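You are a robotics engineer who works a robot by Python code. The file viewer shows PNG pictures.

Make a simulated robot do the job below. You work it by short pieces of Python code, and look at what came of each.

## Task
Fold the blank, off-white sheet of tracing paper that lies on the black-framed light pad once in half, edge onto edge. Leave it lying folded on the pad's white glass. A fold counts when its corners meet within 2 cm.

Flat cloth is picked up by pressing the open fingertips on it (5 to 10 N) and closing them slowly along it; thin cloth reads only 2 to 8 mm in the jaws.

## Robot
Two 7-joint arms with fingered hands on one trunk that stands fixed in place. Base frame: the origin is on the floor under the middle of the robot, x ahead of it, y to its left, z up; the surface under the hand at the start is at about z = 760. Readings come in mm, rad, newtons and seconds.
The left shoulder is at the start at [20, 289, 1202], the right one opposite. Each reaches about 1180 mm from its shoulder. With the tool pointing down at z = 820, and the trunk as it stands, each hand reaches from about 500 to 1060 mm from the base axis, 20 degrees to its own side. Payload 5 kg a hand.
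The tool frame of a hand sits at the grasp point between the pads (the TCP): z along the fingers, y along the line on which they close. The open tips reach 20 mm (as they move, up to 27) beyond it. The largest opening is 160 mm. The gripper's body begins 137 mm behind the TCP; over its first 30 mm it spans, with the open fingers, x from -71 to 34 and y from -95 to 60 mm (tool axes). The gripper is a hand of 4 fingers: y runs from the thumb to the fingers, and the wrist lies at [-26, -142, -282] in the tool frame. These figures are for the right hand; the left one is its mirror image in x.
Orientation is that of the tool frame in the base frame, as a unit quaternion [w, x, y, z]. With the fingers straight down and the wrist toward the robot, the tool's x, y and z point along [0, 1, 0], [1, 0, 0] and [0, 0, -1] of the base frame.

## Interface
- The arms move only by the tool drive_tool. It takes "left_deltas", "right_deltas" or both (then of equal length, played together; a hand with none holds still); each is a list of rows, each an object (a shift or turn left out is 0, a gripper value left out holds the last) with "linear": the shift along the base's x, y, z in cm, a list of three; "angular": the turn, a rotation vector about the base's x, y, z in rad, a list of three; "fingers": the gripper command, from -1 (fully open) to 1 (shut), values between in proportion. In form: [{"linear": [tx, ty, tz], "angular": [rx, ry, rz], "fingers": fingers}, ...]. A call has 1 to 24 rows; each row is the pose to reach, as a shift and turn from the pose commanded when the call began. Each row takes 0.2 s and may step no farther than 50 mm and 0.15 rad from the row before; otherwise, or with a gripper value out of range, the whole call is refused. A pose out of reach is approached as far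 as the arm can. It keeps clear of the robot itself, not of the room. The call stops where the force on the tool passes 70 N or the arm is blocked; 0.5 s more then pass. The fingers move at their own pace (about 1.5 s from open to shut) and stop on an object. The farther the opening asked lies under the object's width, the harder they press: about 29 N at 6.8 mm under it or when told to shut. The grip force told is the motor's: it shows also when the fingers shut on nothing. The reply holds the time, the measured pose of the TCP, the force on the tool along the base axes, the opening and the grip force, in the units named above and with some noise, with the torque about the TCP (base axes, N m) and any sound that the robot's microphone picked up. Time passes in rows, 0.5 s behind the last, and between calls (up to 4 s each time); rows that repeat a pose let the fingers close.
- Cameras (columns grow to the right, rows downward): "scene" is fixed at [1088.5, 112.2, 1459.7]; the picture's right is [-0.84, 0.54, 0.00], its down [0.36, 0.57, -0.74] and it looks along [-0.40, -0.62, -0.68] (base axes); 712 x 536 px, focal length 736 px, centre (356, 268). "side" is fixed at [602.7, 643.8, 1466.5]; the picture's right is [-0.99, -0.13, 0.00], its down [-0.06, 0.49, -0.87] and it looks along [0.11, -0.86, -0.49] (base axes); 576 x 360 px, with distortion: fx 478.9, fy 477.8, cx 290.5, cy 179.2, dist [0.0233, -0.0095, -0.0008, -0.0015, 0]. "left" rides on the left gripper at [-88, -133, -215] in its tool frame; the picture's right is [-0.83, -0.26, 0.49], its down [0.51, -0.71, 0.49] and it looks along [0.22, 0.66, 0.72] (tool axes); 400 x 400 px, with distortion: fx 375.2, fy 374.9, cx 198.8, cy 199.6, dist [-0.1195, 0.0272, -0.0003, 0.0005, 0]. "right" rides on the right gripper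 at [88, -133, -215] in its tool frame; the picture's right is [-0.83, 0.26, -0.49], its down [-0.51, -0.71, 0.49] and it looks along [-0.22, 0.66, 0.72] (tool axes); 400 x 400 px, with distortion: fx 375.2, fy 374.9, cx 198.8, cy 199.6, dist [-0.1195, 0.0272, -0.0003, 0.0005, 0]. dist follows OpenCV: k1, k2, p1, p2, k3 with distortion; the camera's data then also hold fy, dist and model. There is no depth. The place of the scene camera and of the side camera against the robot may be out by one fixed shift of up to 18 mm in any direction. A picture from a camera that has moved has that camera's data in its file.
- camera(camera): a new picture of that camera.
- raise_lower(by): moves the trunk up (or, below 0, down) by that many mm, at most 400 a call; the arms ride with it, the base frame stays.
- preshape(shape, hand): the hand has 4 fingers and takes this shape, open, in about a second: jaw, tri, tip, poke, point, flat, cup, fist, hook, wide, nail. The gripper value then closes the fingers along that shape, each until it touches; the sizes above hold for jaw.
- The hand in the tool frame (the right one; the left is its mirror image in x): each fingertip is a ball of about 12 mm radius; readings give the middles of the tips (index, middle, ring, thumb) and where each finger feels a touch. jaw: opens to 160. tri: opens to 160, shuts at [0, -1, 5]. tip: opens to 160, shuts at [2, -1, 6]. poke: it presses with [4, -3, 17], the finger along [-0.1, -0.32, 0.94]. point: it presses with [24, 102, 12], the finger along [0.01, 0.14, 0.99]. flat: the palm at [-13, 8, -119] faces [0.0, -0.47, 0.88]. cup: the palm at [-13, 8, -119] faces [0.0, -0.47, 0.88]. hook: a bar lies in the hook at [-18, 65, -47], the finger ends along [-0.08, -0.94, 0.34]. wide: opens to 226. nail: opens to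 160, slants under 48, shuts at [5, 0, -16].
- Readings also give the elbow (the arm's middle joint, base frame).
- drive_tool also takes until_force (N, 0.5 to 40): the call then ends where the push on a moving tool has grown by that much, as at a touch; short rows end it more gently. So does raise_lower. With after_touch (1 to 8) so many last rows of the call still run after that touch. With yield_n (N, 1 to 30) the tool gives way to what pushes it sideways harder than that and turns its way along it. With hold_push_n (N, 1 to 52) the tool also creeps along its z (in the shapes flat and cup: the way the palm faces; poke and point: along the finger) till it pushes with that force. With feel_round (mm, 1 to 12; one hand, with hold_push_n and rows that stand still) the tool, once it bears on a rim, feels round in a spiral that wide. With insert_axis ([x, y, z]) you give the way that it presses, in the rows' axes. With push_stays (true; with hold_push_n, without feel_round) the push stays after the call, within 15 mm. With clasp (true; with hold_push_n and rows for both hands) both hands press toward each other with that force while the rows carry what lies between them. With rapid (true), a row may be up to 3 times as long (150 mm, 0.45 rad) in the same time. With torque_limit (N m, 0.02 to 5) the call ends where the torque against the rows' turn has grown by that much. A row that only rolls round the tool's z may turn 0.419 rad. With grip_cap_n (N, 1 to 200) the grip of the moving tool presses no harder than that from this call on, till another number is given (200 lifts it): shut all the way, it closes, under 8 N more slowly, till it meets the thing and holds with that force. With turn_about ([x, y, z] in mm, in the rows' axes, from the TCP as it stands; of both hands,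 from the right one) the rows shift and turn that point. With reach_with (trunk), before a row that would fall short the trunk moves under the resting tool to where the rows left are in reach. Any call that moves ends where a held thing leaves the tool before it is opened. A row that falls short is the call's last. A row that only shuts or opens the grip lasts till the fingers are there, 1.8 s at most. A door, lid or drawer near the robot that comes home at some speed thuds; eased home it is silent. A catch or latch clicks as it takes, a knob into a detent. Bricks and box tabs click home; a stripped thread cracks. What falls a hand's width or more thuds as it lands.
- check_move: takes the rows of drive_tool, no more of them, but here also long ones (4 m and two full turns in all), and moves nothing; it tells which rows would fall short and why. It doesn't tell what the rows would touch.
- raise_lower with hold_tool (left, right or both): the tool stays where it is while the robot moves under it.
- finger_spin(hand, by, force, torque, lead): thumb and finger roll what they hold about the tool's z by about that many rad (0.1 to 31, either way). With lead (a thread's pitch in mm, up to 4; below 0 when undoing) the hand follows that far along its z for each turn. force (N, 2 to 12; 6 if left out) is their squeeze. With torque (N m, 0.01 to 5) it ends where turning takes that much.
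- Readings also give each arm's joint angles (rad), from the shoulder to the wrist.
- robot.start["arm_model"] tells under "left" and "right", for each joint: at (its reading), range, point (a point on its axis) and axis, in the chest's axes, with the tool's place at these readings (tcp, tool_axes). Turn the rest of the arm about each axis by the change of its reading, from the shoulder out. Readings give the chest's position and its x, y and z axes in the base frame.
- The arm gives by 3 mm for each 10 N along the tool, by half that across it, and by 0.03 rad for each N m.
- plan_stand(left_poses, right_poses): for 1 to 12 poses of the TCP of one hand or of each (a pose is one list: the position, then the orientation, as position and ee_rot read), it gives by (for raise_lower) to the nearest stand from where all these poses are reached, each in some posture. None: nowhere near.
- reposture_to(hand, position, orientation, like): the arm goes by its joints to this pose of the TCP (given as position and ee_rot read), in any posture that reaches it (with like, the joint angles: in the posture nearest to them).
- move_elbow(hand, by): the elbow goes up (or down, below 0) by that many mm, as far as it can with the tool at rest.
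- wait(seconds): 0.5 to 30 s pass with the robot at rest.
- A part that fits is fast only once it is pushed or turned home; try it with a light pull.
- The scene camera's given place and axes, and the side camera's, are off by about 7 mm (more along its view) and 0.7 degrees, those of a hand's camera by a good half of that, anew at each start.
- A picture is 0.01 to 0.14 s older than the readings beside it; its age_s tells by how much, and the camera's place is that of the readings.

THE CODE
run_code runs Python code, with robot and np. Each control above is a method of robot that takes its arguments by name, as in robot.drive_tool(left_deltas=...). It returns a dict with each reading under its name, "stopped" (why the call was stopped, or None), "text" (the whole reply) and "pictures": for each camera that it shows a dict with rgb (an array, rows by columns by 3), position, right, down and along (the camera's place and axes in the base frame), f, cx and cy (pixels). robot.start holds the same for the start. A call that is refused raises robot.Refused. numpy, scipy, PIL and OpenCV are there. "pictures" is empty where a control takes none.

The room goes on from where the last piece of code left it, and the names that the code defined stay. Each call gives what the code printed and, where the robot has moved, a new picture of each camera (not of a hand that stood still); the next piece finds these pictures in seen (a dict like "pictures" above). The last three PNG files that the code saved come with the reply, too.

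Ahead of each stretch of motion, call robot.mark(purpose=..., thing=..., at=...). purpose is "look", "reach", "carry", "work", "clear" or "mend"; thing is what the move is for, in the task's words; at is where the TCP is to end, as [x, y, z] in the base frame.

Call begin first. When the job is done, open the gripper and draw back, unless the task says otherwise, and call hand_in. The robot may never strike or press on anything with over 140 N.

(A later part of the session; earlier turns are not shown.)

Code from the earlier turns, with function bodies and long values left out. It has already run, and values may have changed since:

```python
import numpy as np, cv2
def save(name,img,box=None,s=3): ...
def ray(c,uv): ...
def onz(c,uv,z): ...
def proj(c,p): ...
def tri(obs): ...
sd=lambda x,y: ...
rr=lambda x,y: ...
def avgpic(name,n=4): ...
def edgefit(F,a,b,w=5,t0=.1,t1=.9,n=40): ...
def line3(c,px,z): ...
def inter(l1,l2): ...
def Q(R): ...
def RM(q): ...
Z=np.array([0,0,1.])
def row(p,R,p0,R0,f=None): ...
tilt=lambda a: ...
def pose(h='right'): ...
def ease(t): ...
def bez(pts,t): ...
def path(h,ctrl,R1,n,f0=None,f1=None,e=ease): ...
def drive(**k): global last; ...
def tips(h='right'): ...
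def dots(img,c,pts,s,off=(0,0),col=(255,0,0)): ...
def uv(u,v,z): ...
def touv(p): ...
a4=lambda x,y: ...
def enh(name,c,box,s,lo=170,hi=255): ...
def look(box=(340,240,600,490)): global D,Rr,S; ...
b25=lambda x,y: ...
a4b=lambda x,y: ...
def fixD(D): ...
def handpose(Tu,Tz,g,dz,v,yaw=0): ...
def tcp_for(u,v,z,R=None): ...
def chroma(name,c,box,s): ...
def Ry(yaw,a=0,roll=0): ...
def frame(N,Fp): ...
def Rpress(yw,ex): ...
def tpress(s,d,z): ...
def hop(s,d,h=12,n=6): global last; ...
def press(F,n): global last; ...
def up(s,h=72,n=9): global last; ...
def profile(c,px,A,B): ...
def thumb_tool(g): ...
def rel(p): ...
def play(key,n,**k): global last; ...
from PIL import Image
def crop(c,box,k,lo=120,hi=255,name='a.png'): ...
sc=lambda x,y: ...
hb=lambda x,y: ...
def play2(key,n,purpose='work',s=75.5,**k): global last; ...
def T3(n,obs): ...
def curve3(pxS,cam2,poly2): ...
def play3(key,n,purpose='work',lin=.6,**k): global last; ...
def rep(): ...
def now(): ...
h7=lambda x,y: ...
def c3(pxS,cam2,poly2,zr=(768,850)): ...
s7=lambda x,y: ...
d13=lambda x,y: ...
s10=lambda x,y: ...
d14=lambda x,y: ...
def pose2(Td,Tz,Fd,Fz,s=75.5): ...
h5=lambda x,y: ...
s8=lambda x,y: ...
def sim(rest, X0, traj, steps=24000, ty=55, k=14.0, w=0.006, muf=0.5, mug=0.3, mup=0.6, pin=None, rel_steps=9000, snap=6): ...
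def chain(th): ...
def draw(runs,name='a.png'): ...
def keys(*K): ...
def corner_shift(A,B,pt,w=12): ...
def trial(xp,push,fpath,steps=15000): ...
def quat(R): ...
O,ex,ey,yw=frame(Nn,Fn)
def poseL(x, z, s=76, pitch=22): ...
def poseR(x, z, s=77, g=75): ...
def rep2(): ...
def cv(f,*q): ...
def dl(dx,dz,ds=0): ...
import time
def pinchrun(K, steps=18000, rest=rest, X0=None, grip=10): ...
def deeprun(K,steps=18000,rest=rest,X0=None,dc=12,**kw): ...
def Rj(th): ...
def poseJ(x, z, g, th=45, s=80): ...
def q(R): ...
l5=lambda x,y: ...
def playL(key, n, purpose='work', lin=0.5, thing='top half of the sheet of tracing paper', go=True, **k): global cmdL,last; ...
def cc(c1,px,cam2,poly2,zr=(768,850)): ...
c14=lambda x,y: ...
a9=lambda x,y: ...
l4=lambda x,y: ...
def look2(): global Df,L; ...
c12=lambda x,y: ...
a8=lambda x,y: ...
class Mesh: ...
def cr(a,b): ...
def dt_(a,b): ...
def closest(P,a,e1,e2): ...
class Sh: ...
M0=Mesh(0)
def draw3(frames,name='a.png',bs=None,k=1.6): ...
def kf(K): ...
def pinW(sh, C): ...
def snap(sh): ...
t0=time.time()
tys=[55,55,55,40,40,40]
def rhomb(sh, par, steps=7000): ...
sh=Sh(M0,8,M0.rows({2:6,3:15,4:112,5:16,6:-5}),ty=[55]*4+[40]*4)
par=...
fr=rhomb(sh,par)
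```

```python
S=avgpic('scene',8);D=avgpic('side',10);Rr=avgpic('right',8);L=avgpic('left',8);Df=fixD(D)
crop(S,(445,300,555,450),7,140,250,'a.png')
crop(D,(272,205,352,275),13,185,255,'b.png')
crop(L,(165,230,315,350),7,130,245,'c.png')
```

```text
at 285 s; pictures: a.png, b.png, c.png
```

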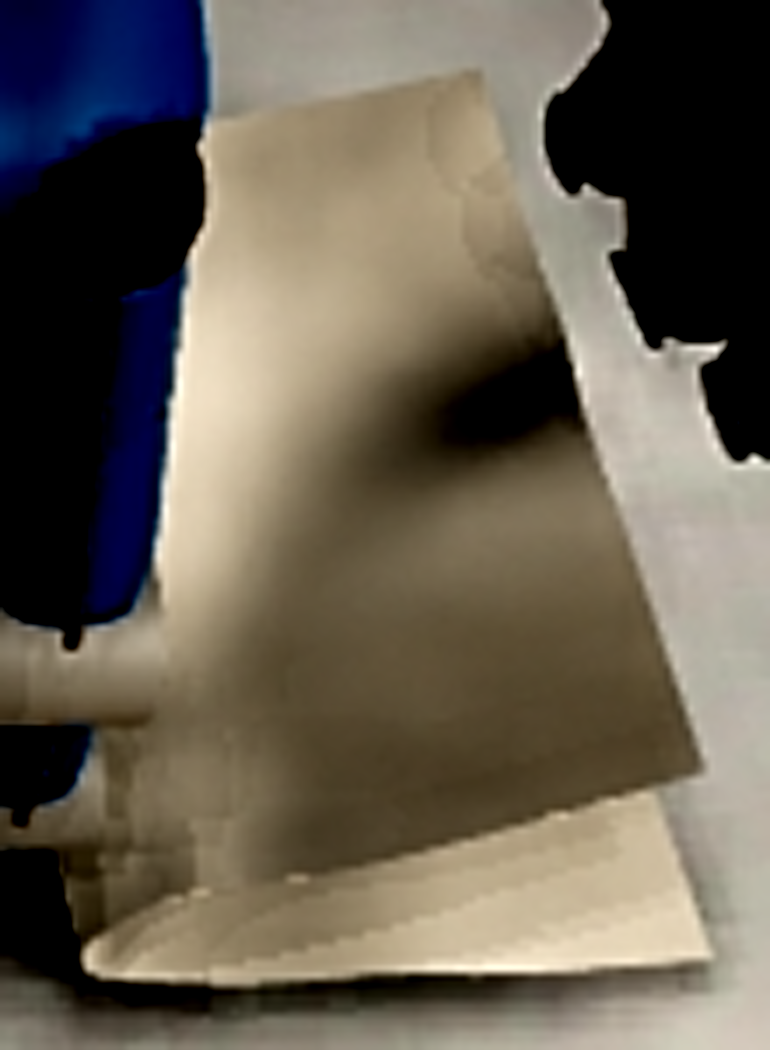

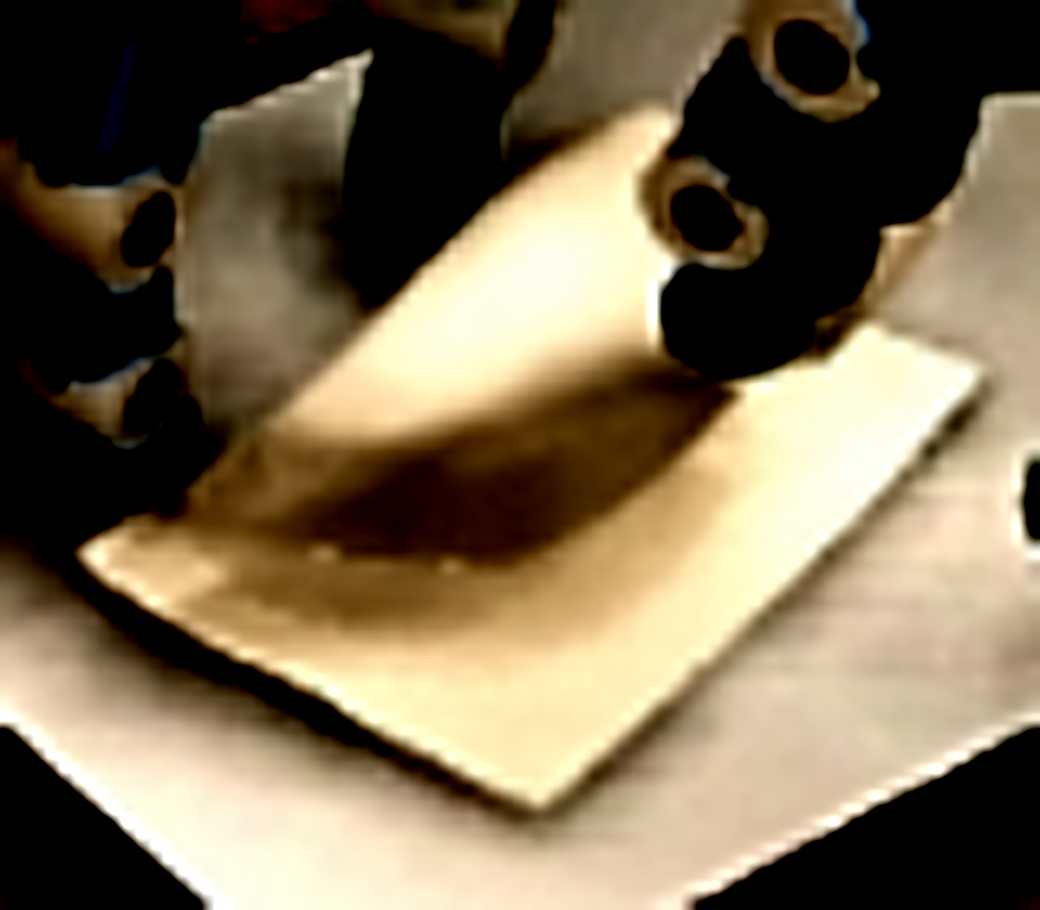

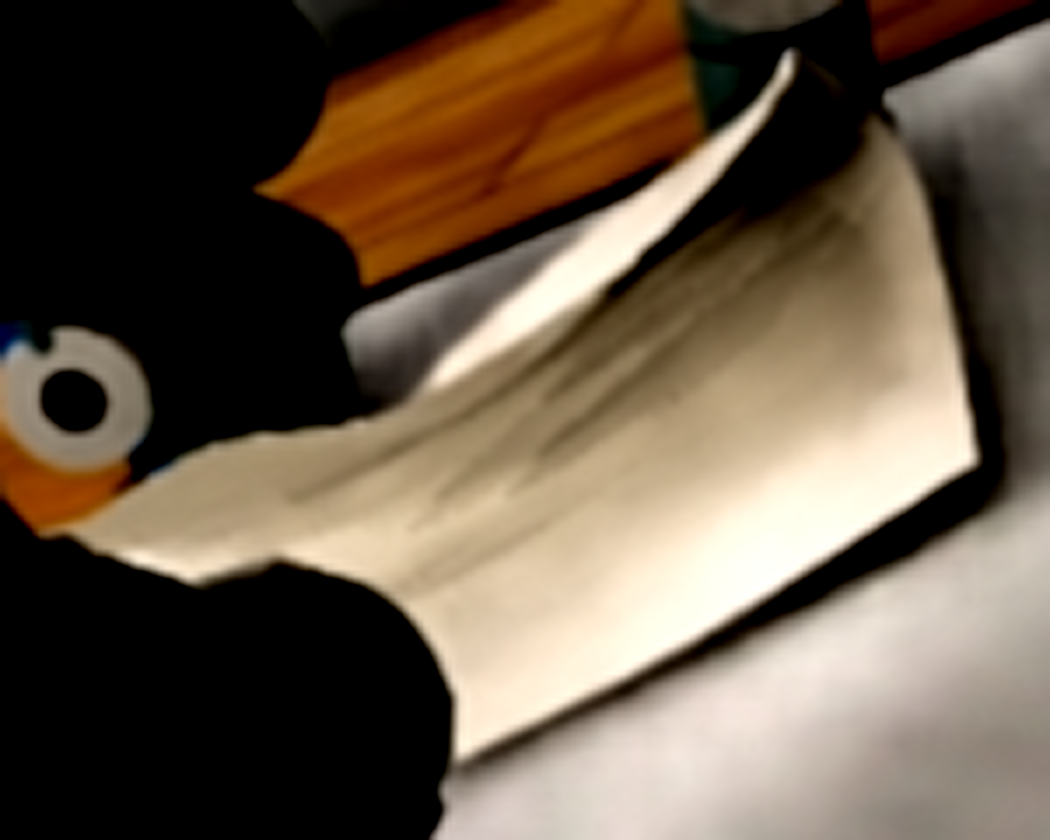

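```python
from scipy.optimize import least_squares
def cz(x0,y0,k): return lambda q:((q[0]+.5)/k-.5+x0,(q[1]+.5)/k-.5+y0)
CURV={'nt':[28,35,42,49,56],'nb':[0,7,14,21,28],'ft':[34,41,48,55,62],'fb':[6,13,20,27,34],'te':list(range(56,63)),'be':list(range(7)),'sp':list(range(28,35))}
def dihed(m,X):
    x0=X[:,m.H[:,0]];e=X[:,m.H[:,1]]-x0;p=X[:,m.H[:,2]]-x0;q=X[:,m.H[:,3]]-x0;n1=cr(e,p);n2=cr(q,e)
    return np.arctan2(dt_(n1,q)*np.sqrt(dt_(e,e)),dt_(n1,n2))
def W3(X): return O+np.outer(X[0],ex)+np.outer(X[1],ey)+np.outer(X[2]+771.5,Z)
def fitmesh(obs,X0,m=M0,prior=None,wb=4.):
    # obs: list of (cam,conv,{curve or vertex:[pixels]})
    rays=[]
    for ci,(c,cv_,d) in enumerate(obs):
        for k,ps in d.items():
            for q in ps:
                o,v=ray(c,cv_(q));v=v/np.linalg.norm(v);oo=rel(o)[0]-[0,0,771.5];vv=np.array([v@ex,v@ey,v[2]]);a=np.cross(vv,Z);a/=np.linalg.norm(a);b=np.cross(vv,a)
                rays.append((ci,k,oo,np.array([a,b])))
    th0=dihed(m,X0) if prior is None else prior;wgt=np.where(m.kind==0,np.where(np.isin(m.mid[:,0],(75,100,125,150)),.35,1),1.)*wb
    rowsets=[np.where((m.kind==0)&(m.mid[:,0]==25*i))[0] for i in range(1,8)];rowsets=[k[np.argsort(m.mid[k,1])] for k in rowsets]
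    def res(p):
        X=p[:189].reshape(3,63);of=p[189:].reshape(-1,3);r=[]
        for ci,k,oo,A in rays:
            if isinstance(k,int): r+=list(A@(X[:,k]-oo-of[ci]))
            else:
                P=(A@(X[:,CURV[k]]-(oo+of[ci])[:,None])).T;e=P[1:]-P[:-1];u=np.clip(-(P[:-1]*e).sum(1)/(e*e).sum(1),0,1);Q=P[:-1]+u[:,None]*e;d=np.hypot(*Q.T);i=d.argmin();r.append(d[i]*np.sign(e[i,0]*Q[i,1]-e[i,1]*Q[i,0]))
        th=dihed(m,X)
        return np.r_[r,(np.linalg.norm(X[:,m.E[:,0]]-X[:,m.E[:,1]],axis=0)-m.L)*1.5,(th-th0)*wgt,np.concatenate([np.diff(th[k]) for k in rowsets])*wb,of.ravel()/2,np.minimum(X[2]-.8,0)*2,(np.sort(X[2])[:4]-.8)*.7]
    s_=least_squares(res,np.r_[X0.ravel(),np.zeros(3*len(obs))],max_nfev=25)
    print('rms',np.sqrt(np.mean(s_.fun[:len(rays)]**2)),s_.x[189:].reshape(-1,3).tolist());return s_.x[:189].reshape(3,63)
obs=[(S,cz(445,300,7),{28:[(85,965)],56:[(705,770)],0:[(712,958)],62:[(480,68)],'nt':[(130,918),(200,890),(300,878),(400,855),(550,812)],'nb':[(130,980),(230,983),(400,975),(560,972)],'te':[(650,610),(590,430),(545,285)],'ft':[(350,95),(215,122)],'be':[(655,795)]}),
(Df,cz(272,205,13),{28:[(75,552)],0:[(540,810)],6:[(985,372)],56:[(520,565)],'nb':[(150,610),(310,692),(430,760)],'be':[(700,660),(850,510)],'fb':[(865,325)],'nt':[(130,520),(230,535),(330,552),(450,567)],'te':[(620,500),(730,400),(880,290),(940,220)]}),
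(L,cz(165,230,7),{6:[(980,465)],'fb':[(960,350),(935,230),(905,150)],'be':[(700,640),(455,762)],62:[(795,50)],'te':[(740,150),(640,255),(560,318),(430,390),(330,428),(230,440),(130,490)]}),
(Rr,cz(0,0,2.5),{28:[(497,472)],34:[(365,905)],62:[(5,700)],56:[(290,255)],'nt':[(350,320),(410,390),(470,432)],'sp':[(470,535),(440,620),(410,720),(385,820)],'ft':[(330,862),(280,825),(200,795),(100,750)],'fb':[(300,893),(200,858),(100,818),(0,772)],'te':[(60,600),(105,530),(150,475)]})]
sh=Sh(M0,1,M0.rows({3:15,4:111,5:37,6:-7}));sh.run(3000);X0=sh.X[:,0].astype(float)+np.array([30,-8,0])[:,None]
t0=time.time();Xr=fitmesh(obs,X0);print(time.time()-t0)
print(M0.show(dihed(M0,Xr)))
for k in range(3):print(Xr[k].reshape(9,7).round().astype(int))
draw3([(Xr[:,None]-np.array([28,0,0])[:,None,None],None,None)],k=5)
```

```text
rms 0.809768545906375 [[1.3955915525457494, -0.06507847553399754, -0.8508379764467683], [-0.6097254161396168, -0.32994982913229615, -1.4297760279306162], [1.6878532469142178, 1.5092070397352713, 1.719108388011221], [-2.4737214550658426, -1.1141757070838239, 1.3737294368990052]]
3.2973623275756836
D':1,1,2,1,2,1  C':-3,0,0,0,1,1  B':17,17,18,17,15,13  A:125,128,127,125,120,115  B:31,28,29,30,30,27  C:-17,-14,-11,-5,-4,-1  D:2,-1,-2,2,2,-1  L(-87,75)6 L(-87,125)4 d(-87,137)4 d(-62,12)5 L(-62,75)5 L(-37,75)5 L(-37,100)4 L(-12,50)4 d(12,12)-5 L(12,75)-6 L(12,100)-8 d(12,112)8 L(12,125)-5 d(12,137)7 d(37,12)5 L(37,25)-4 L(37,75)-5 L(37,100)-8 L(37,125)-8 d(37,137)12 d(62,62)-7 d(62,87)-11 L(62,100)-7 L(62,125)-5 L(87,25)-6 L(87,75)4 d(87,87)-14 L(87,100)-7 d(87,112)-10 L(87,125)-9
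[[-68 -70 -71 -73 -74 -76 -78]
 [-43 -45 -46 -48 -50 -51 -53]
 [-18 -20 -22 -23 -25 -27 -28]
 [  7   5   3   2   0  -2  -3]
 [ 31  29  27  25  23  22  21]
 [ 12   9   6   4   4   4   4]
 [-13 -16 -18 -20 -21 -21 -20]
 [-37 -39 -41 -44 -46 -46 -45]
 [-60 -63 -65 -66 -69 -71 -70]]
[[-11  14  39  64  89 114 138]
 [ -9  15  40  65  90 115 140]
 [ -8  17  42  67  92 117 142]
 [ -6  19  44  69  94 118 143]
 [ -4  21  46  71  95 120 144]
 [ -3  21  45  69  93 117 141]
 [ -5  19  44  69  93 117 140]
 [ -7  18  43  68  93 117 140]
 [ -8  17  42  67  91 116 140]]
[[ 4  3  2  1  1  2  6]
 [ 3  2  1  1  2  4  7]
 [ 5  2  1  1  3  6  9]
 [ 5  2  1  1  4  8 12]
 [13 10  9  9 11 15 19]
 [29 25 23 23 26 32 37]
 [31 28 25 25 28 35 44]
 [41 37 35 33 32 38 47]
 [50 46 45 43 39 41 51]]
at 285 s; pictures: a.png
```

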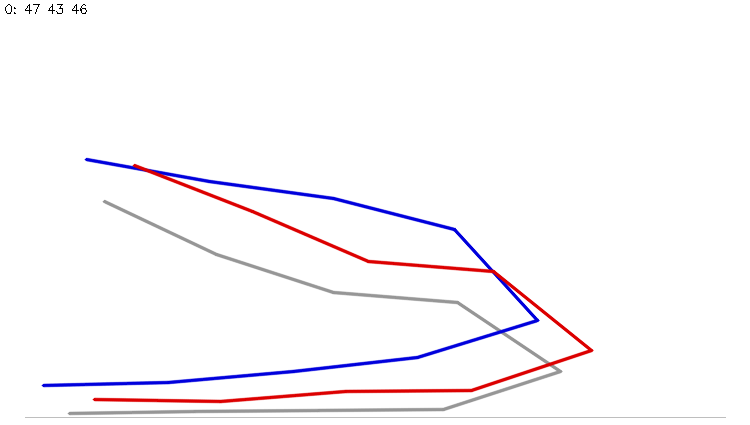

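```python
R_fit=dihed(M0,Xr);sh=Sh(M0,1,R_fit,X=Xr[:,None]);sh.run(4000,damp=.007)
R_now=R_fit-(sh.th[0]-R_fit)*(M0.kind==0);sh=Sh(M0,1,R_now,X=Xr[:,None]);sh.run(4000,damp=.007);X_now=sh.X.copy();print(sh.gaps(),M0.show(R_now)[:200])
def pinTop(sh,P):
    m=sh.m;X=sh.X;W=np.zeros((sh.B,1,63),np.float32);ts=np.where(m.T.min(1)>=28)[0]
    a=X[:,:,m.T[ts,0]];e1=X[:,:,m.T[ts,1]]-a;e2=X[:,:,m.T[ts,2]]-a;P=np.array(P).T[:,:,None]
    u,v,Q=closest(P,a,e1,e2);k=dt_(P-Q,P-Q).argmin(1)
    for b in range(sh.B):W[b,0,m.T[ts[k[b]]]]=[1-u[b,k[b]]-v[b,k[b]],u[b,k[b]],v[b,k[b]]]
    return W,np.einsum('kbv,bpv->kbp',X,W)
def handL(x,s_,z,yf,th=45,fing=(0,1,2)):
    # thumb centre and finger centres; yf = finger-thumb distances along tool y
    t=np.radians(th);y=np.array([np.cos(t),0,np.sin(t)]);zz=np.array([np.sin(t),0,-np.cos(t)]);T=np.array([x,s_,z],float)
    out=[T,T-zz*28-y*17]
    for k,(o,dz) in enumerate([(11,2),(-19,0),(-49,-5)]): out.append(T+y*(yf[k] if k in fing else 120)+zz*dz+np.array([0,o,0]))
    return out
back2=[(42,26,15.5),(42,18,33),(42,10,50),(42,128,17.5),(42,133,37),(42,138,55)]
def top_view(X,name='b.png',k=2.2):
    B=X.shape[1];w=int(170*k);h=int(220*k);im=np.full((h,w*B,3),255,np.uint8)
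    for b in range(B):
        for e in M0.E[M0.L<26]:
            P=lambda p:(int(b*w+(110+p[0])*k),int((185-p[1])*k));cv2.line(im,P(X[:,b,e[0]]),P(X[:,b,e[1]]),(0,0,200) if e.min()>=28 else (220,120,0),1,cv2.LINE_AA)
    Image.fromarray(im).save(name)
B=3;sh=Sh(M0,B,R_now,X=X_now+np.array([1,4,0])[:,None,None],ty=[57,50,40])
st=lambda *a,**k:[handL(*a,**k)+back2]*B
fr=sh.run(3000,kf([st(-90,78,21,(65,65,65)),st(-47,78,19,(45,45,45))]),snaps=1)
fr+=sh.run(2500,kf([st(-47,78,19,(45,45,45)),st(-47,78,19,(23,20,21))]),snaps=1)
W,t0_=pinTop(sh,[(-38,82,27)]*B)
fr+=sh.run(4000,kf([st(-47,78,19,(23,20,21)),st(-29,79,19,(23,20,21)),st(-29,79,19,(23,20,21))]),(W,lambda t:t0_+np.array([18,1,0])[:,None,None]*min(1,2*t)),snaps=2)
Xp=sh.X.copy();print(Xp[:,0,[0,6,28,34,56,62]].T)
sh.run(3000,kf([st(-29,79,19,(23,20,21)),st(-46,79,21,(60,60,60)),st(-120,79,25,(70,70,70))]));sh.run(3500,damp=.007);fr.append(snap(sh))
off3=np.array([28,0,0])[:,None,None]
def d3(fr,name='a.png',**k): draw3([(X-off3,None if C is None else C-off3,t) for X,C,t in fr],name,**k)
d3(fr,k=2);top_view(Xp)
for b in range(B):print(b,M0.show(sh.r[b]-R_now))
```

```text
[[42.7 43.  45.7]] D':0,0,1,1,3,2  C':-5,-2,0,0,1,1  B':14,16,17,16,13,9  A:119,124,125,123,116,108  B:33,26,25,26,27,27  C:-19,-14,-10,-4,-2,0  D:2,-1,-2,4,3,-1  L(-87,75)6 L(-87,125)4 d(-87,137)4 d(-62,12)5 L(-62,75)5
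[[-66.3  -2.6  12.8]
 [-61.9 146.9   4.2]
 [ 32.5  -6.3   1.3]
 [ 37.9 143.7   2.2]
 [-58.1  -2.   33.7]
 [-47.3 145.6  49.8]]
0 
1 
2
at 285 s; pictures: a.png, b.png
```

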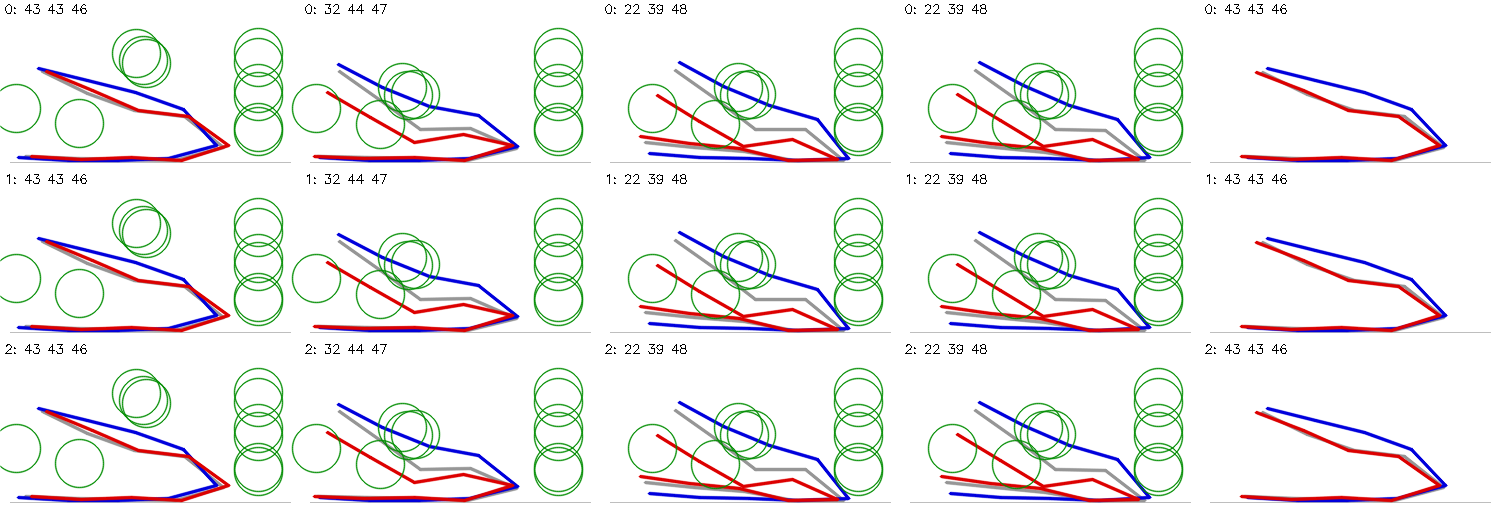

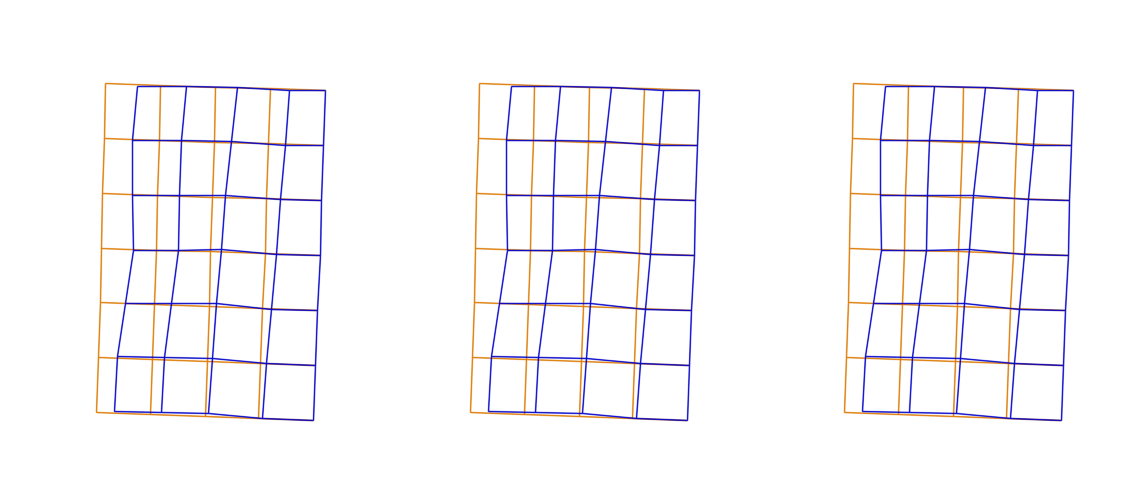

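```python
Xc=X_now+np.array([1,4,0])[:,None,None]
def pinchrun3(cases,ty=55,back=None,rest=None,X=None,m=M0,**kw):
    # case: (thumb s, thumb x start, thumb x end, thumb z, pitch, yf, fingers)
    B=len(cases);sh=Sh(m,B,R_now if rest is None else rest,X=Xc if X is None else X,ty=ty,**kw);back=[back2]*B if back is None else back
    def st(fx,g=None): return [handL(fx(c),c[0],c[3],c[5] if g is None else (g,g,g),c[4],c[6])+back[b] for b,c in enumerate(cases)]
    fr=sh.run(3000,kf([st(lambda c:-92,65),st(lambda c:c[1],45)]))
    fr+=sh.run(2500,kf([st(lambda c:c[1],45),st(lambda c:c[1])]),snaps=1)
    W,t0_=pinTop(sh,[(c[1]+12*np.cos(np.radians(c[4])),c[0]+4,c[3]+12*np.sin(np.radians(c[4]))) for c in cases]);dx=np.array([[c[2]-c[1] for c in cases],[0]*B,[0]*B])[:,:,None]
    fr+=sh.run(9000,kf([st(lambda c:c[1]+(c[2]-c[1])*min(1,i/5)) for i in range(7)]),(W,lambda t:t0_+dx*min(1,1.2*t)),snaps=3)
    sh.run(3000,kf([st(lambda c:c[2]),st(lambda c:c[2]-18)]),(W,lambda t:t0_+dx-np.array([18,0,0])[:,None,None]*t))
    sh.run(4000,kf([st(lambda c:c[2]-18),st(lambda c:c[2]-18,55),st(lambda c:-70,70),st(lambda c:-130,70)]));sh.run(4000,damp=.007);fr.append(snap(sh));return sh,fr
cases=[(78,-45,-4,18,45,(23,20,21),(0,1,2)),(78,-45,-4,18,45,(24,25,25),(0,1,2)),(70,-45,-4,18,45,(23,25,25),(0,)),(70,-40,0,18,45,(23,25,25),(0,)),(78,-45,4,18,45,(24,25,25),(0,1,2)),(78,-42,2,18,35,(24,25,25),(0,1,2))]
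sh,fr=pinchrun3(cases);d3(fr,k=2)
for b in range(sh.B):print(b,M0.show(sh.r[b]-R_now))
```

```text
0 B:0,3,8,9,0,0  C:0,-13,-33,-41,0,0  L(87,100)8
1 B:0,6,11,9,0,0  C:-14,-28,-46,-47,-10,0  
2 B:0,10,13,5,0,0  C:-20,-35,-52,-27,0,0  
3 B:12,22,20,14,0,0  C:-22,-32,-48,-23,0,0  
4 B:22,35,38,33,15,0  C:-29,-43,-66,-68,-21,0  
5 B:0,10,17,22,0,0  C:-9,-25,-45,-48,-5,0  L(62,100)10 d(62,112)-16 L(87,100)25
at 285 s; pictures: a.png
```

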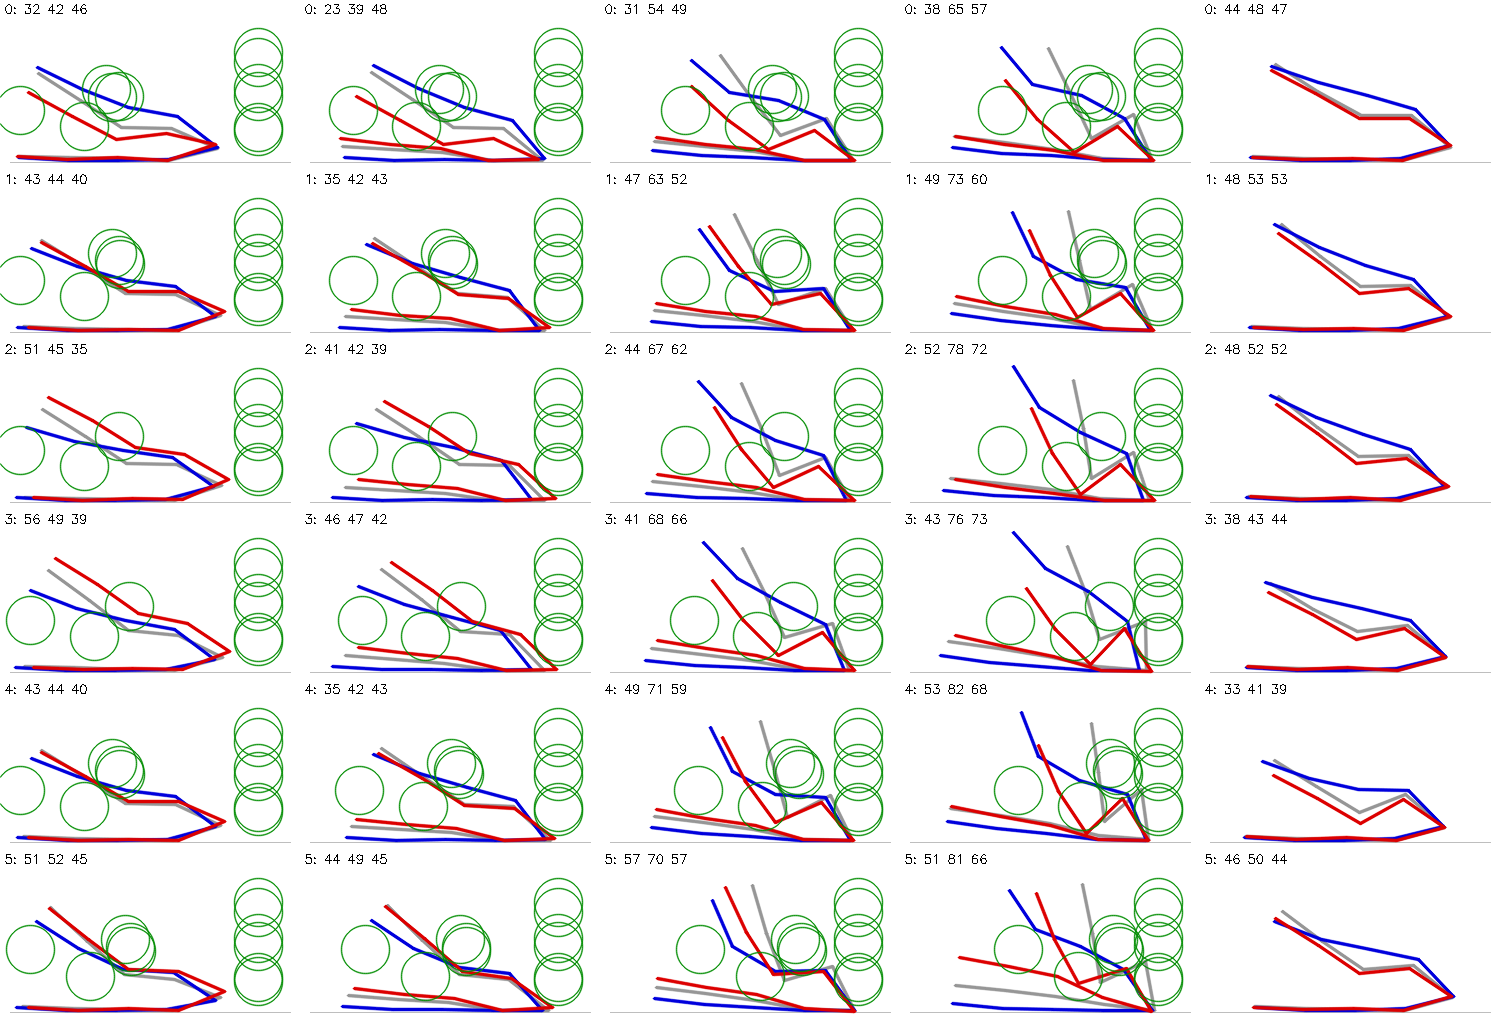

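```python
def aligned(X):
    X=X.copy();d=X[:2,0,34]-X[:2,0,28]+X[:2,0,6]-X[:2,0,0];a=np.arctan2(d[0],d[1]);c,s_=np.cos(a),np.sin(a)
    X[0],X[1]=c*X[0]-s_*X[1],s_*X[0]+c*X[1];X[0]-=X[0,0,:7].mean()+100;X[1]-=X[1,0,:35].mean()-75;return X
Xa=aligned(X_now)
def thumbL(x,s_,z,a1=20,a2=32):
    T=np.array([x,s_,z],float);d1=np.array([-np.cos(np.radians(a1)),0,np.sin(np.radians(a1))]);d2=np.array([-np.cos(np.radians(a2)),0,np.sin(np.radians(a2))])
    return [T+d1*k for k in (0,7,14,21,28)]+[T+d1*38+[.7,0,2.2]]+[T+d1*38+d2*k for k in (10,18,26,34,42)]
def pinBot(sh,P):
    m=sh.m;X=sh.X;P=np.array(P,float);W=np.zeros((sh.B,P.shape[1],63),np.float32);ts=np.where(m.T.max(1)<35)[0]
    a=X[:,:,m.T[ts,0]];e1=X[:,:,m.T[ts,1]]-a;e2=X[:,:,m.T[ts,2]]-a
    for l in range(P.shape[1]):
        Pp=P[:,l].T[:,:,None];u,v,Q=closest(Pp,a,e1,e2);k=dt_(Pp-Q,Pp-Q).argmin(1)
        for b in range(sh.B):W[b,l,m.T[ts[k[b]]]]=[1-u[b,k[b]]-v[b,k[b]],u[b,k[b]],v[b,k[b]]]
    t=np.einsum('kbv,bpv->kbp',X,W);t[2]=.8;return W,t
def fingers(x,z,ss,lean=0):
    d=np.array([np.sin(np.radians(lean)),0,np.cos(np.radians(lean))])
    return [np.array([x,s_,z])+d*k for s_ in ss for k in (0,8,16,24)]
def rollrun(cases,ty=55,rest=None,X=None,m=M0,**kw):
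    # case: (pin x, pin s, finger path, finger s list)
    B=len(cases);sh=Sh(m,B,R_now if rest is None else rest,X=Xa if X is None else X,ty=ty,**kw);n=len(cases[0][2])
    def st(tx,f,tz=15.5): return [thumbL(tx(c),c[1],tz)+fingers(*f(c),c[3]) for c in cases]
    hold=pinBot(sh,[[(-45,c[1],0)] for c in cases])
    sh.run(3000,kf([st(lambda c:-120,lambda c:(20,14),19),st(lambda c:c[0],lambda c:(18,14),18),st(lambda c:c[0],lambda c:c[2][0])]),hold)
    pins=pinBot(sh,[[(c[0]+5,c[1],0)] for c in cases])
    fr=sh.run(12000,kf([st(lambda c:c[0],lambda c:c[2][min(i,n-1)]) for i in range(n+1)]),pins,snaps=4)
    sh.run(4000,kf([st(lambda c:c[0],lambda c:c[2][-1]),st(lambda c:c[0],lambda c:(c[2][-1][0]+15,55)),st(lambda c:c[0],lambda c:(25,70))]),pins)
    sh.run(3000,kf([st(lambda c:c[0],lambda c:(25,70)),st(lambda c:-130,lambda c:(25,90),19)]),hold);sh.run(4000,damp=.007);fr.append(snap(sh));return sh,fr
S3=(45,75,105)
cases=[(-45,75,[(13,14),(3,14),(-6,17),(-12,20),(-18,24),(-22,27)],S3),
(-60,75,[(13,14),(3,14),(-8,17),(-16,22),(-24,27),(-30,28)],S3),
(-75,75,[(13,14),(0,14),(-14,20),(-26,30),(-36,36),(-42,30)],S3),
(-45,75,[(13,14),(3,14),(-6,17),(-12,20),(-18,24),(-22,27)],(30,30,120)),
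(-60,75,[(13,14),(3,14),(-8,17),(-16,22),(-24,27),(-30,28)],(30,30,120)),
(-45,30,[(13,14),(3,14),(-6,17),(-12,20),(-18,24),(-22,27)],(10,40,70))]
t0=time.time();sh,fr=rollrun(cases);draw3(fr,k=2);print(time.time()-t0)
for b in range(sh.B):print(b,M0.show(sh.r[b]-R_now))
```

```text
9.133639097213745
0 B':47,59,62,24,22,20  A:-14,-18,-20,-16,-6,0  d(-37,62)-26
1 C':13,13,16,17,12,8  B':13,24,33,9,7,8  
2 C':-6,-13,-18,-23,-32,-42  B':58,57,55,60,58,63  A:-42,-59,-73,-63,-49,-27  
3 B':52,68,70,31,35,39  A:-9,-10,-11,-12,-3,0  d(-37,62)-21
4 C':0,0,0,3,11,14  B':70,75,66,13,0,0  A:-32,-27,-22,-12,0,0  d(-37,62)-26
5 B':60,17,8,0,0,0  A:-30,-8,0,0,0,0  d(-37,12)-33 d(87,12)19 L(87,25)9
at 285 s; pictures: a.png
```

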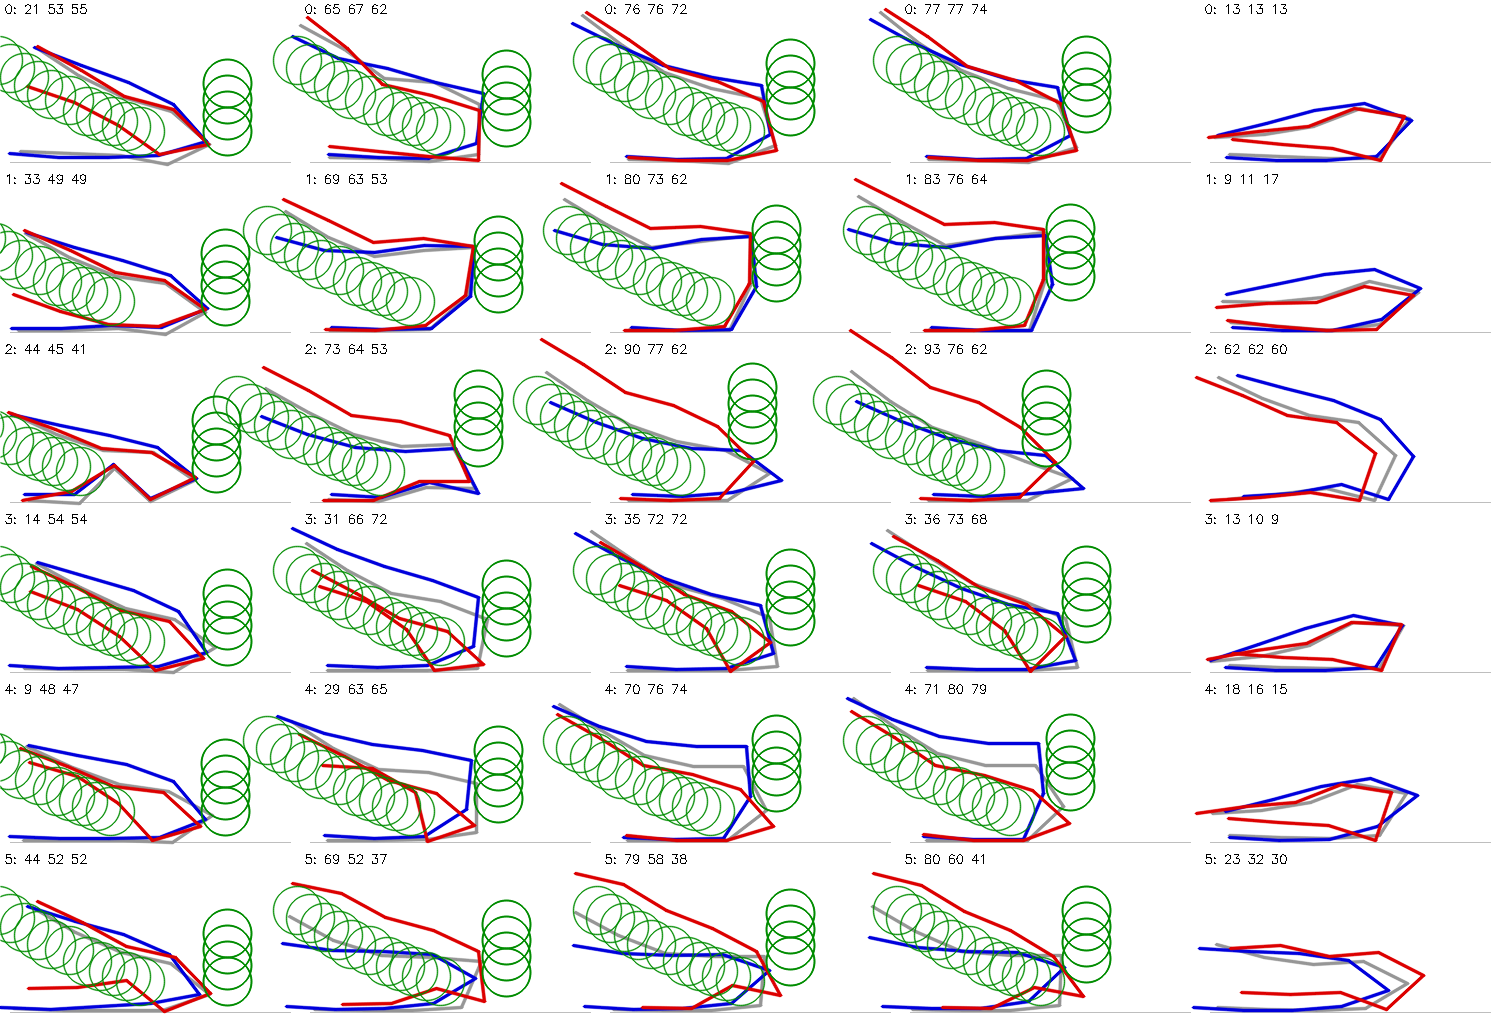

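```python
def flatL(x,s_,z,pitch=18):
    t=np.radians(pitch);d=np.array([-np.cos(t),0,np.sin(t)]);n=np.array([np.sin(t),0,np.cos(t)]);out=[]
    for dx,o in ((0,0),(17.5,39),(17.5,-38)):
        T=np.array([x,s_+o,z])+d*dx-n*(3 if o else 0);dd=d-np.array([0,o/39*.08,0])
        out+=[T+dd*k+n*(2.3 if k in(35,77) else 0) for k in (0,9,18,26,35,44,52,60,68,77,86,95)]
    return out
def twoR(x,z,s0,s1):
    return [np.array([x,s0,z])+np.array([0,-.42,.9])*k for k in (0,9,18,27)]+[np.array([x,s1,z+2])+np.array([0,.25,.97])*k for k in (0,9,18,27)]
def roll2(cases,ty=55,rest=None,X=None,m=M0,ins=True,**kw):
    # case: (pin x, finger path, (s0,s1))
    B=len(cases);sh=Sh(m,B,R_now if rest is None else rest,X=Xa if X is None else X,ty=ty,**kw);n=len(cases[0][1])
    def st(tx,f,tz=13.6): return [flatL(tx(c),75,tz)+twoR(*f(c),*c[2]) for c in cases]
    sh.run(4000,kf([st(lambda c:-120,lambda c:(14,14),17),st(lambda c:c[0],lambda c:(14,14),16),st(lambda c:c[0],lambda c:c[1][0])]));fr=[snap(sh)]
    pins=pinBot(sh,[[(c[0],75,0)] for c in cases])
    fr+=sh.run(10000,kf([st(lambda c:c[0],lambda c:c[1][min(i,n-1)]) for i in range(n+1)]),pins,snaps=4)
    sh.run(3000,kf([st(lambda c:c[0],lambda c:c[1][-1]),st(lambda c:c[0],lambda c:(c[1][-1][0]+15,c[1][-1][1]+8)),st(lambda c:c[0],lambda c:(25,45))]),pins)
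    hold=pinBot(sh,[[(-27,75,0)] for c in cases])
    sh.run(3000,kf([st(lambda c:c[0],lambda c:(25,45),15),st(lambda c:-130,lambda c:(25,45),16)]),hold);sh.run(3500,damp=.007);fr.append(snap(sh));return sh,fr
def arc(end,lift=0,n=7,z0=14):
    # ball centre following the spine round the hinge 25 mm behind it
    out=[(13,z0)]
    for a in np.linspace(35,end,n-1):
        t=np.radians(a);r=np.interp(a,[35,70,100],[25,22,17])+lift*np.interp(a,[35,70],[0,1]);ph=np.radians(np.interp(a,[35,60,90,130],[0,-10,0,40]))
        out.append((-25+r*np.cos(t)+13*np.cos(ph),max(z0,.8+r*np.sin(t)+13*np.sin(ph))))
    return out
print(np.array(arc(110)).T)
cases=[(xp,arc(e),ss) for xp,e,ss in [(-45,110,(26,128)),(-45,110,(38,114)),(-45,125,(38,114)),(-52,110,(38,114)),(-52,125,(38,114)),(-52,125,(26,128)),(-40,110,(38,114)),(-45,125,(50,100))]]
t0=time.time();sh,fr=roll2(cases);draw3(fr,k=1.9);print(time.time()-t0)
for b in range(sh.B):print(b,M0.show(sh.r[b]-R_now))
```

```text
[[ 13.    8.5   3.2  -2.7  -8.5 -13.6 -18.6]
 [ 14.   15.1  17.6  19.2  20.1  19.7  21.2]]
8.95856499671936
0 B':5,12,33,16,23,31  A:-8,-10,-8,-5,-7,-3  L(-87,50)-33 L(-87,75)6 L(-62,50)-12
1 B':0,0,5,0,0,0  A:-9,0,0,0,0,0  B:0,0,0,-1,0,0  
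2 B':0,0,6,0,0,0  A:-10,0,0,0,0,0  B:0,0,0,-2,0,0  
3 
4 
5 B':0,0,2,0,0,0  A:-4,0,0,0,0,0  
6 
7
at 285 s; pictures: a.png
```

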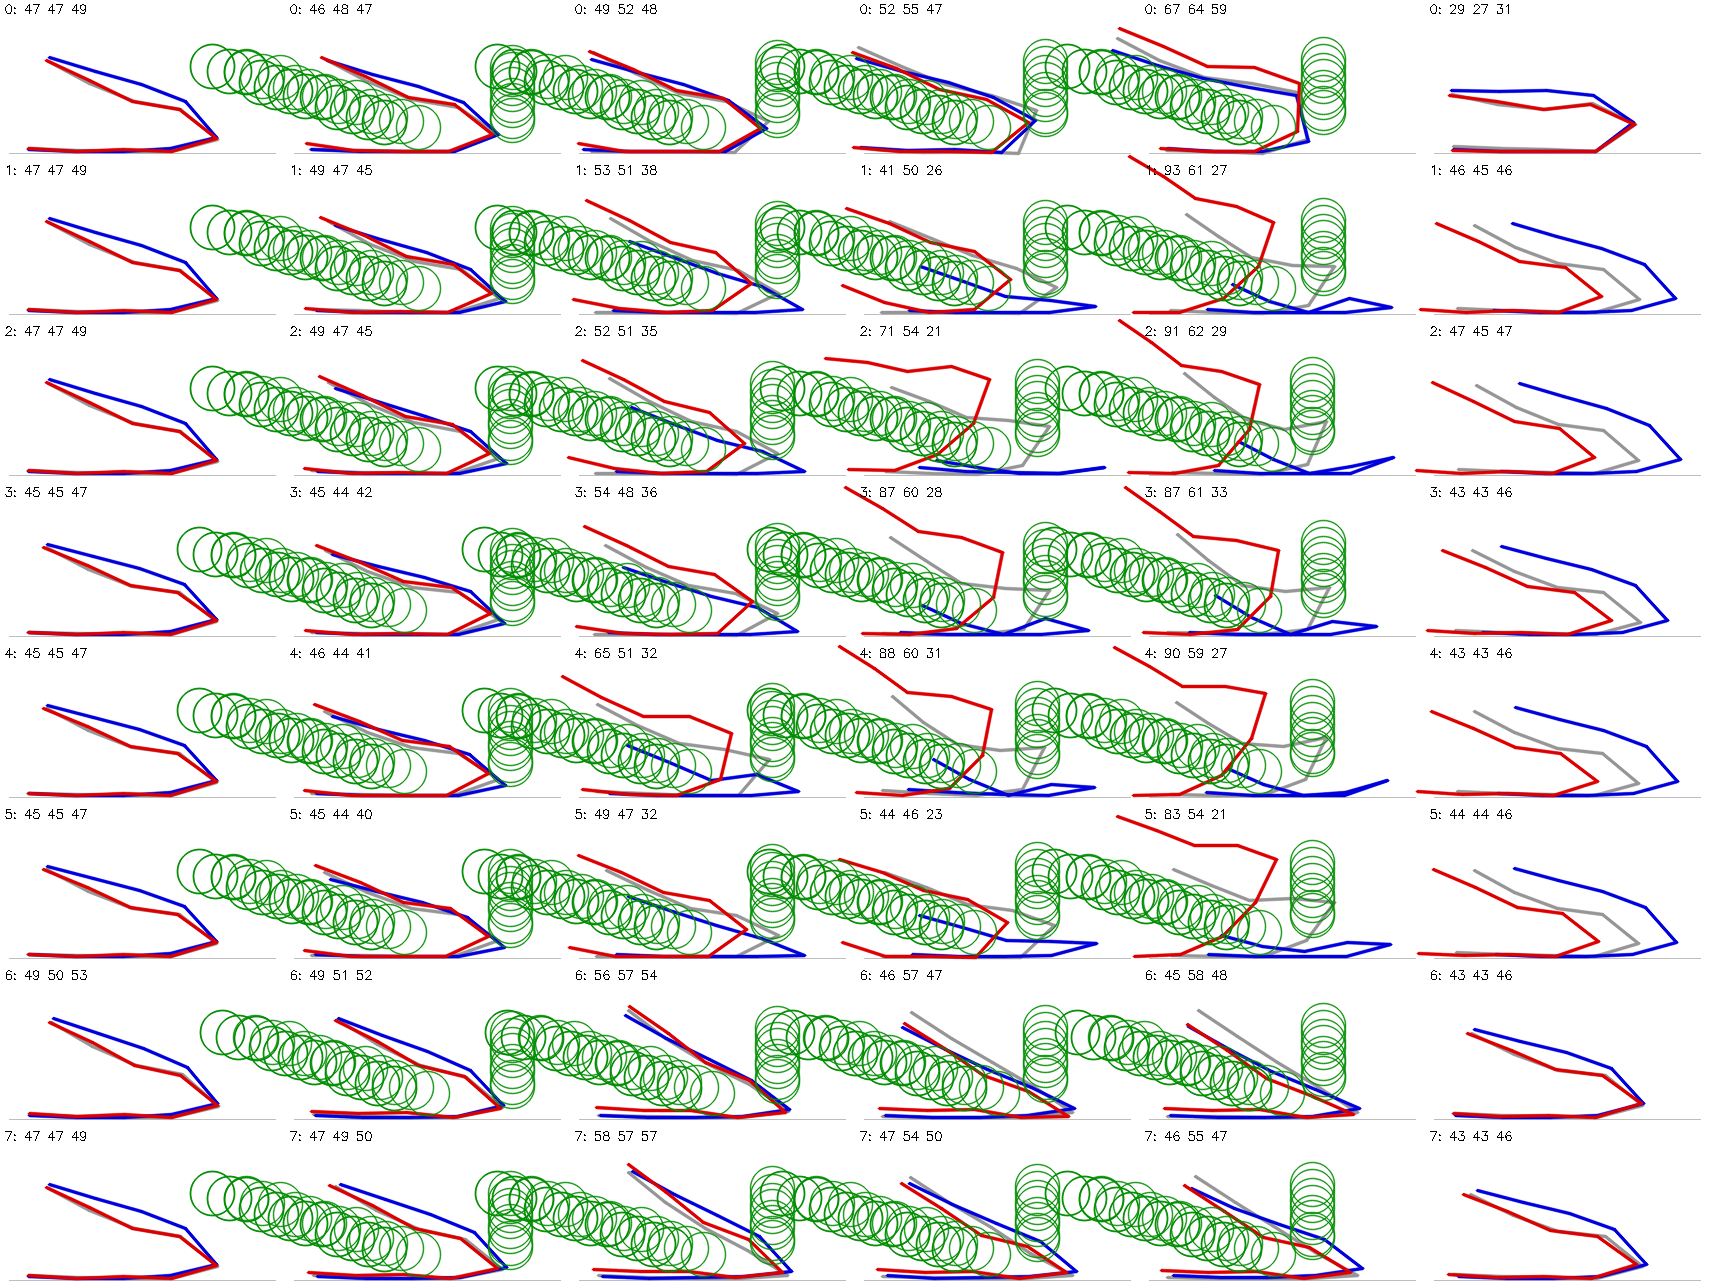

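```python
def roll3(cases,ty=55,rest=None,X=None,m=M0,npin=3,pitch=18,steps=10000,**kw):
    # case: (pin x, finger path, (s0,s1), (dx0,dx1,dz))
    B=len(cases);sh=Sh(m,B,R_now if rest is None else rest,X=Xa if X is None else X,ty=ty,**kw);n=len(cases[0][1])
    Lh=np.array([flatL(c[0],75,13.6,pitch) for c in cases]);Rh=np.array([np.array(twoR(0,0,*c[2]))+np.repeat([[c[3][0],0,c[3][2]],[c[3][1],0,c[3][2]]],4,0) for c in cases]);Pt=np.array([c[1] for c in cases],float)
    def st(f,dx=0,dz=0): f=np.broadcast_to(np.array(f,float),(B,2));return np.concatenate([Lh+[dx,0,dz],Rh+np.stack([f[:,0],0*f[:,0],f[:,1]],1)[:,None]],1)
    hold=pinBot(sh,[[(-27,75,0)] for c in cases])
    sh.run(3000,kf([st((18,15),-70,3),st((18,15),0,3),st((18,15))]),hold)
    pins=pinBot(sh,[[(c[0],75,0),(c[0]-17,114,0),(c[0]-17,37,0)][:npin] for c in cases]);pins[1][2]=np.minimum(np.einsum('bv,bpv->bp',sh.X[2],pins[0]),1.2)
    sh.run(1000,kf([st((18,15)),st(Pt[:,0])]),pins);fr=[snap(sh)]
    fr+=sh.run(steps,kf([st(Pt[:,min(i,n-1)]) for i in range(n+1)]),pins,snaps=4)
    sh.run(2500,kf([st(Pt[:,-1]),st(Pt[:,-1]+[15,8]),st((25,45))]),pins)
    hold=pinBot(sh,[[(-27,75,0)] for c in cases])
    sh.run(2500,kf([st((25,45),0,1.5),st((25,45),-85,3)]),hold);sh.run(3500,damp=.007);fr.append(snap(sh));return sh,fr
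e0=(0,0,0)
PA=[(13,14.5),(7,14.5),(3,18),(-3,21),(-10,22),(-17,23),(-22,25)]
PB=[(13,14.5),(4,14.5),(-1,18),(-7,21),(-13,22),(-19,23),(-24,27)]
PC=[(13,14.5),(6,14.5),(0,14.5),(-6,14.5),(-12,15),(-18,18),(-24,24)]
PD=[(13,14.5),(7,14.5),(2,19),(-4,24),(-12,27),(-20,29),(-27,31)]
cases=[(xp,P,ss,e0) for xp,ss in ((-45,(26,128)),(-45,(38,114))) for P in (PA,PB,PC,PD)]
t0=time.time();sh,fr=roll3(cases);draw3(fr,k=1.9);print(time.time()-t0,fr[0][0][:,0,28:35])
for b in range(sh.B):print(b,M0.show(sh.r[b]-R_now))
```

```text
8.540491342544556 [[ -1.1  -0.9  -0.8  -0.8  -0.9  -1.   -1. ]
 [ -0.2  24.9  49.9  75.  100.  125.  150. ]
 [  7.8   7.5   7.3   7.3   7.6   8.    8.5]]
0 B':38,26,19,21,26,30  A:-7,-12,-17,-13,-5,-3  
1 B':35,27,21,22,26,29  A:-12,-17,-22,-18,-10,-1  
2 C':-11,0,0,0,0,4  B':61,56,19,17,24,31  A:-9,-9,-14,-15,-24,-31  d(-37,37)-9 d(-12,37)-13
3 B':32,18,21,25,32,37  A:-19,-23,-27,-24,-13,0  
4 B':11,9,0,0,0,0  A:-38,-28,-12,0,0,0  
5 
6 
7 B':14,13,8,4,0,0  A:-42,-34,-19,0,0,0
at 285 s; pictures: a.png
```

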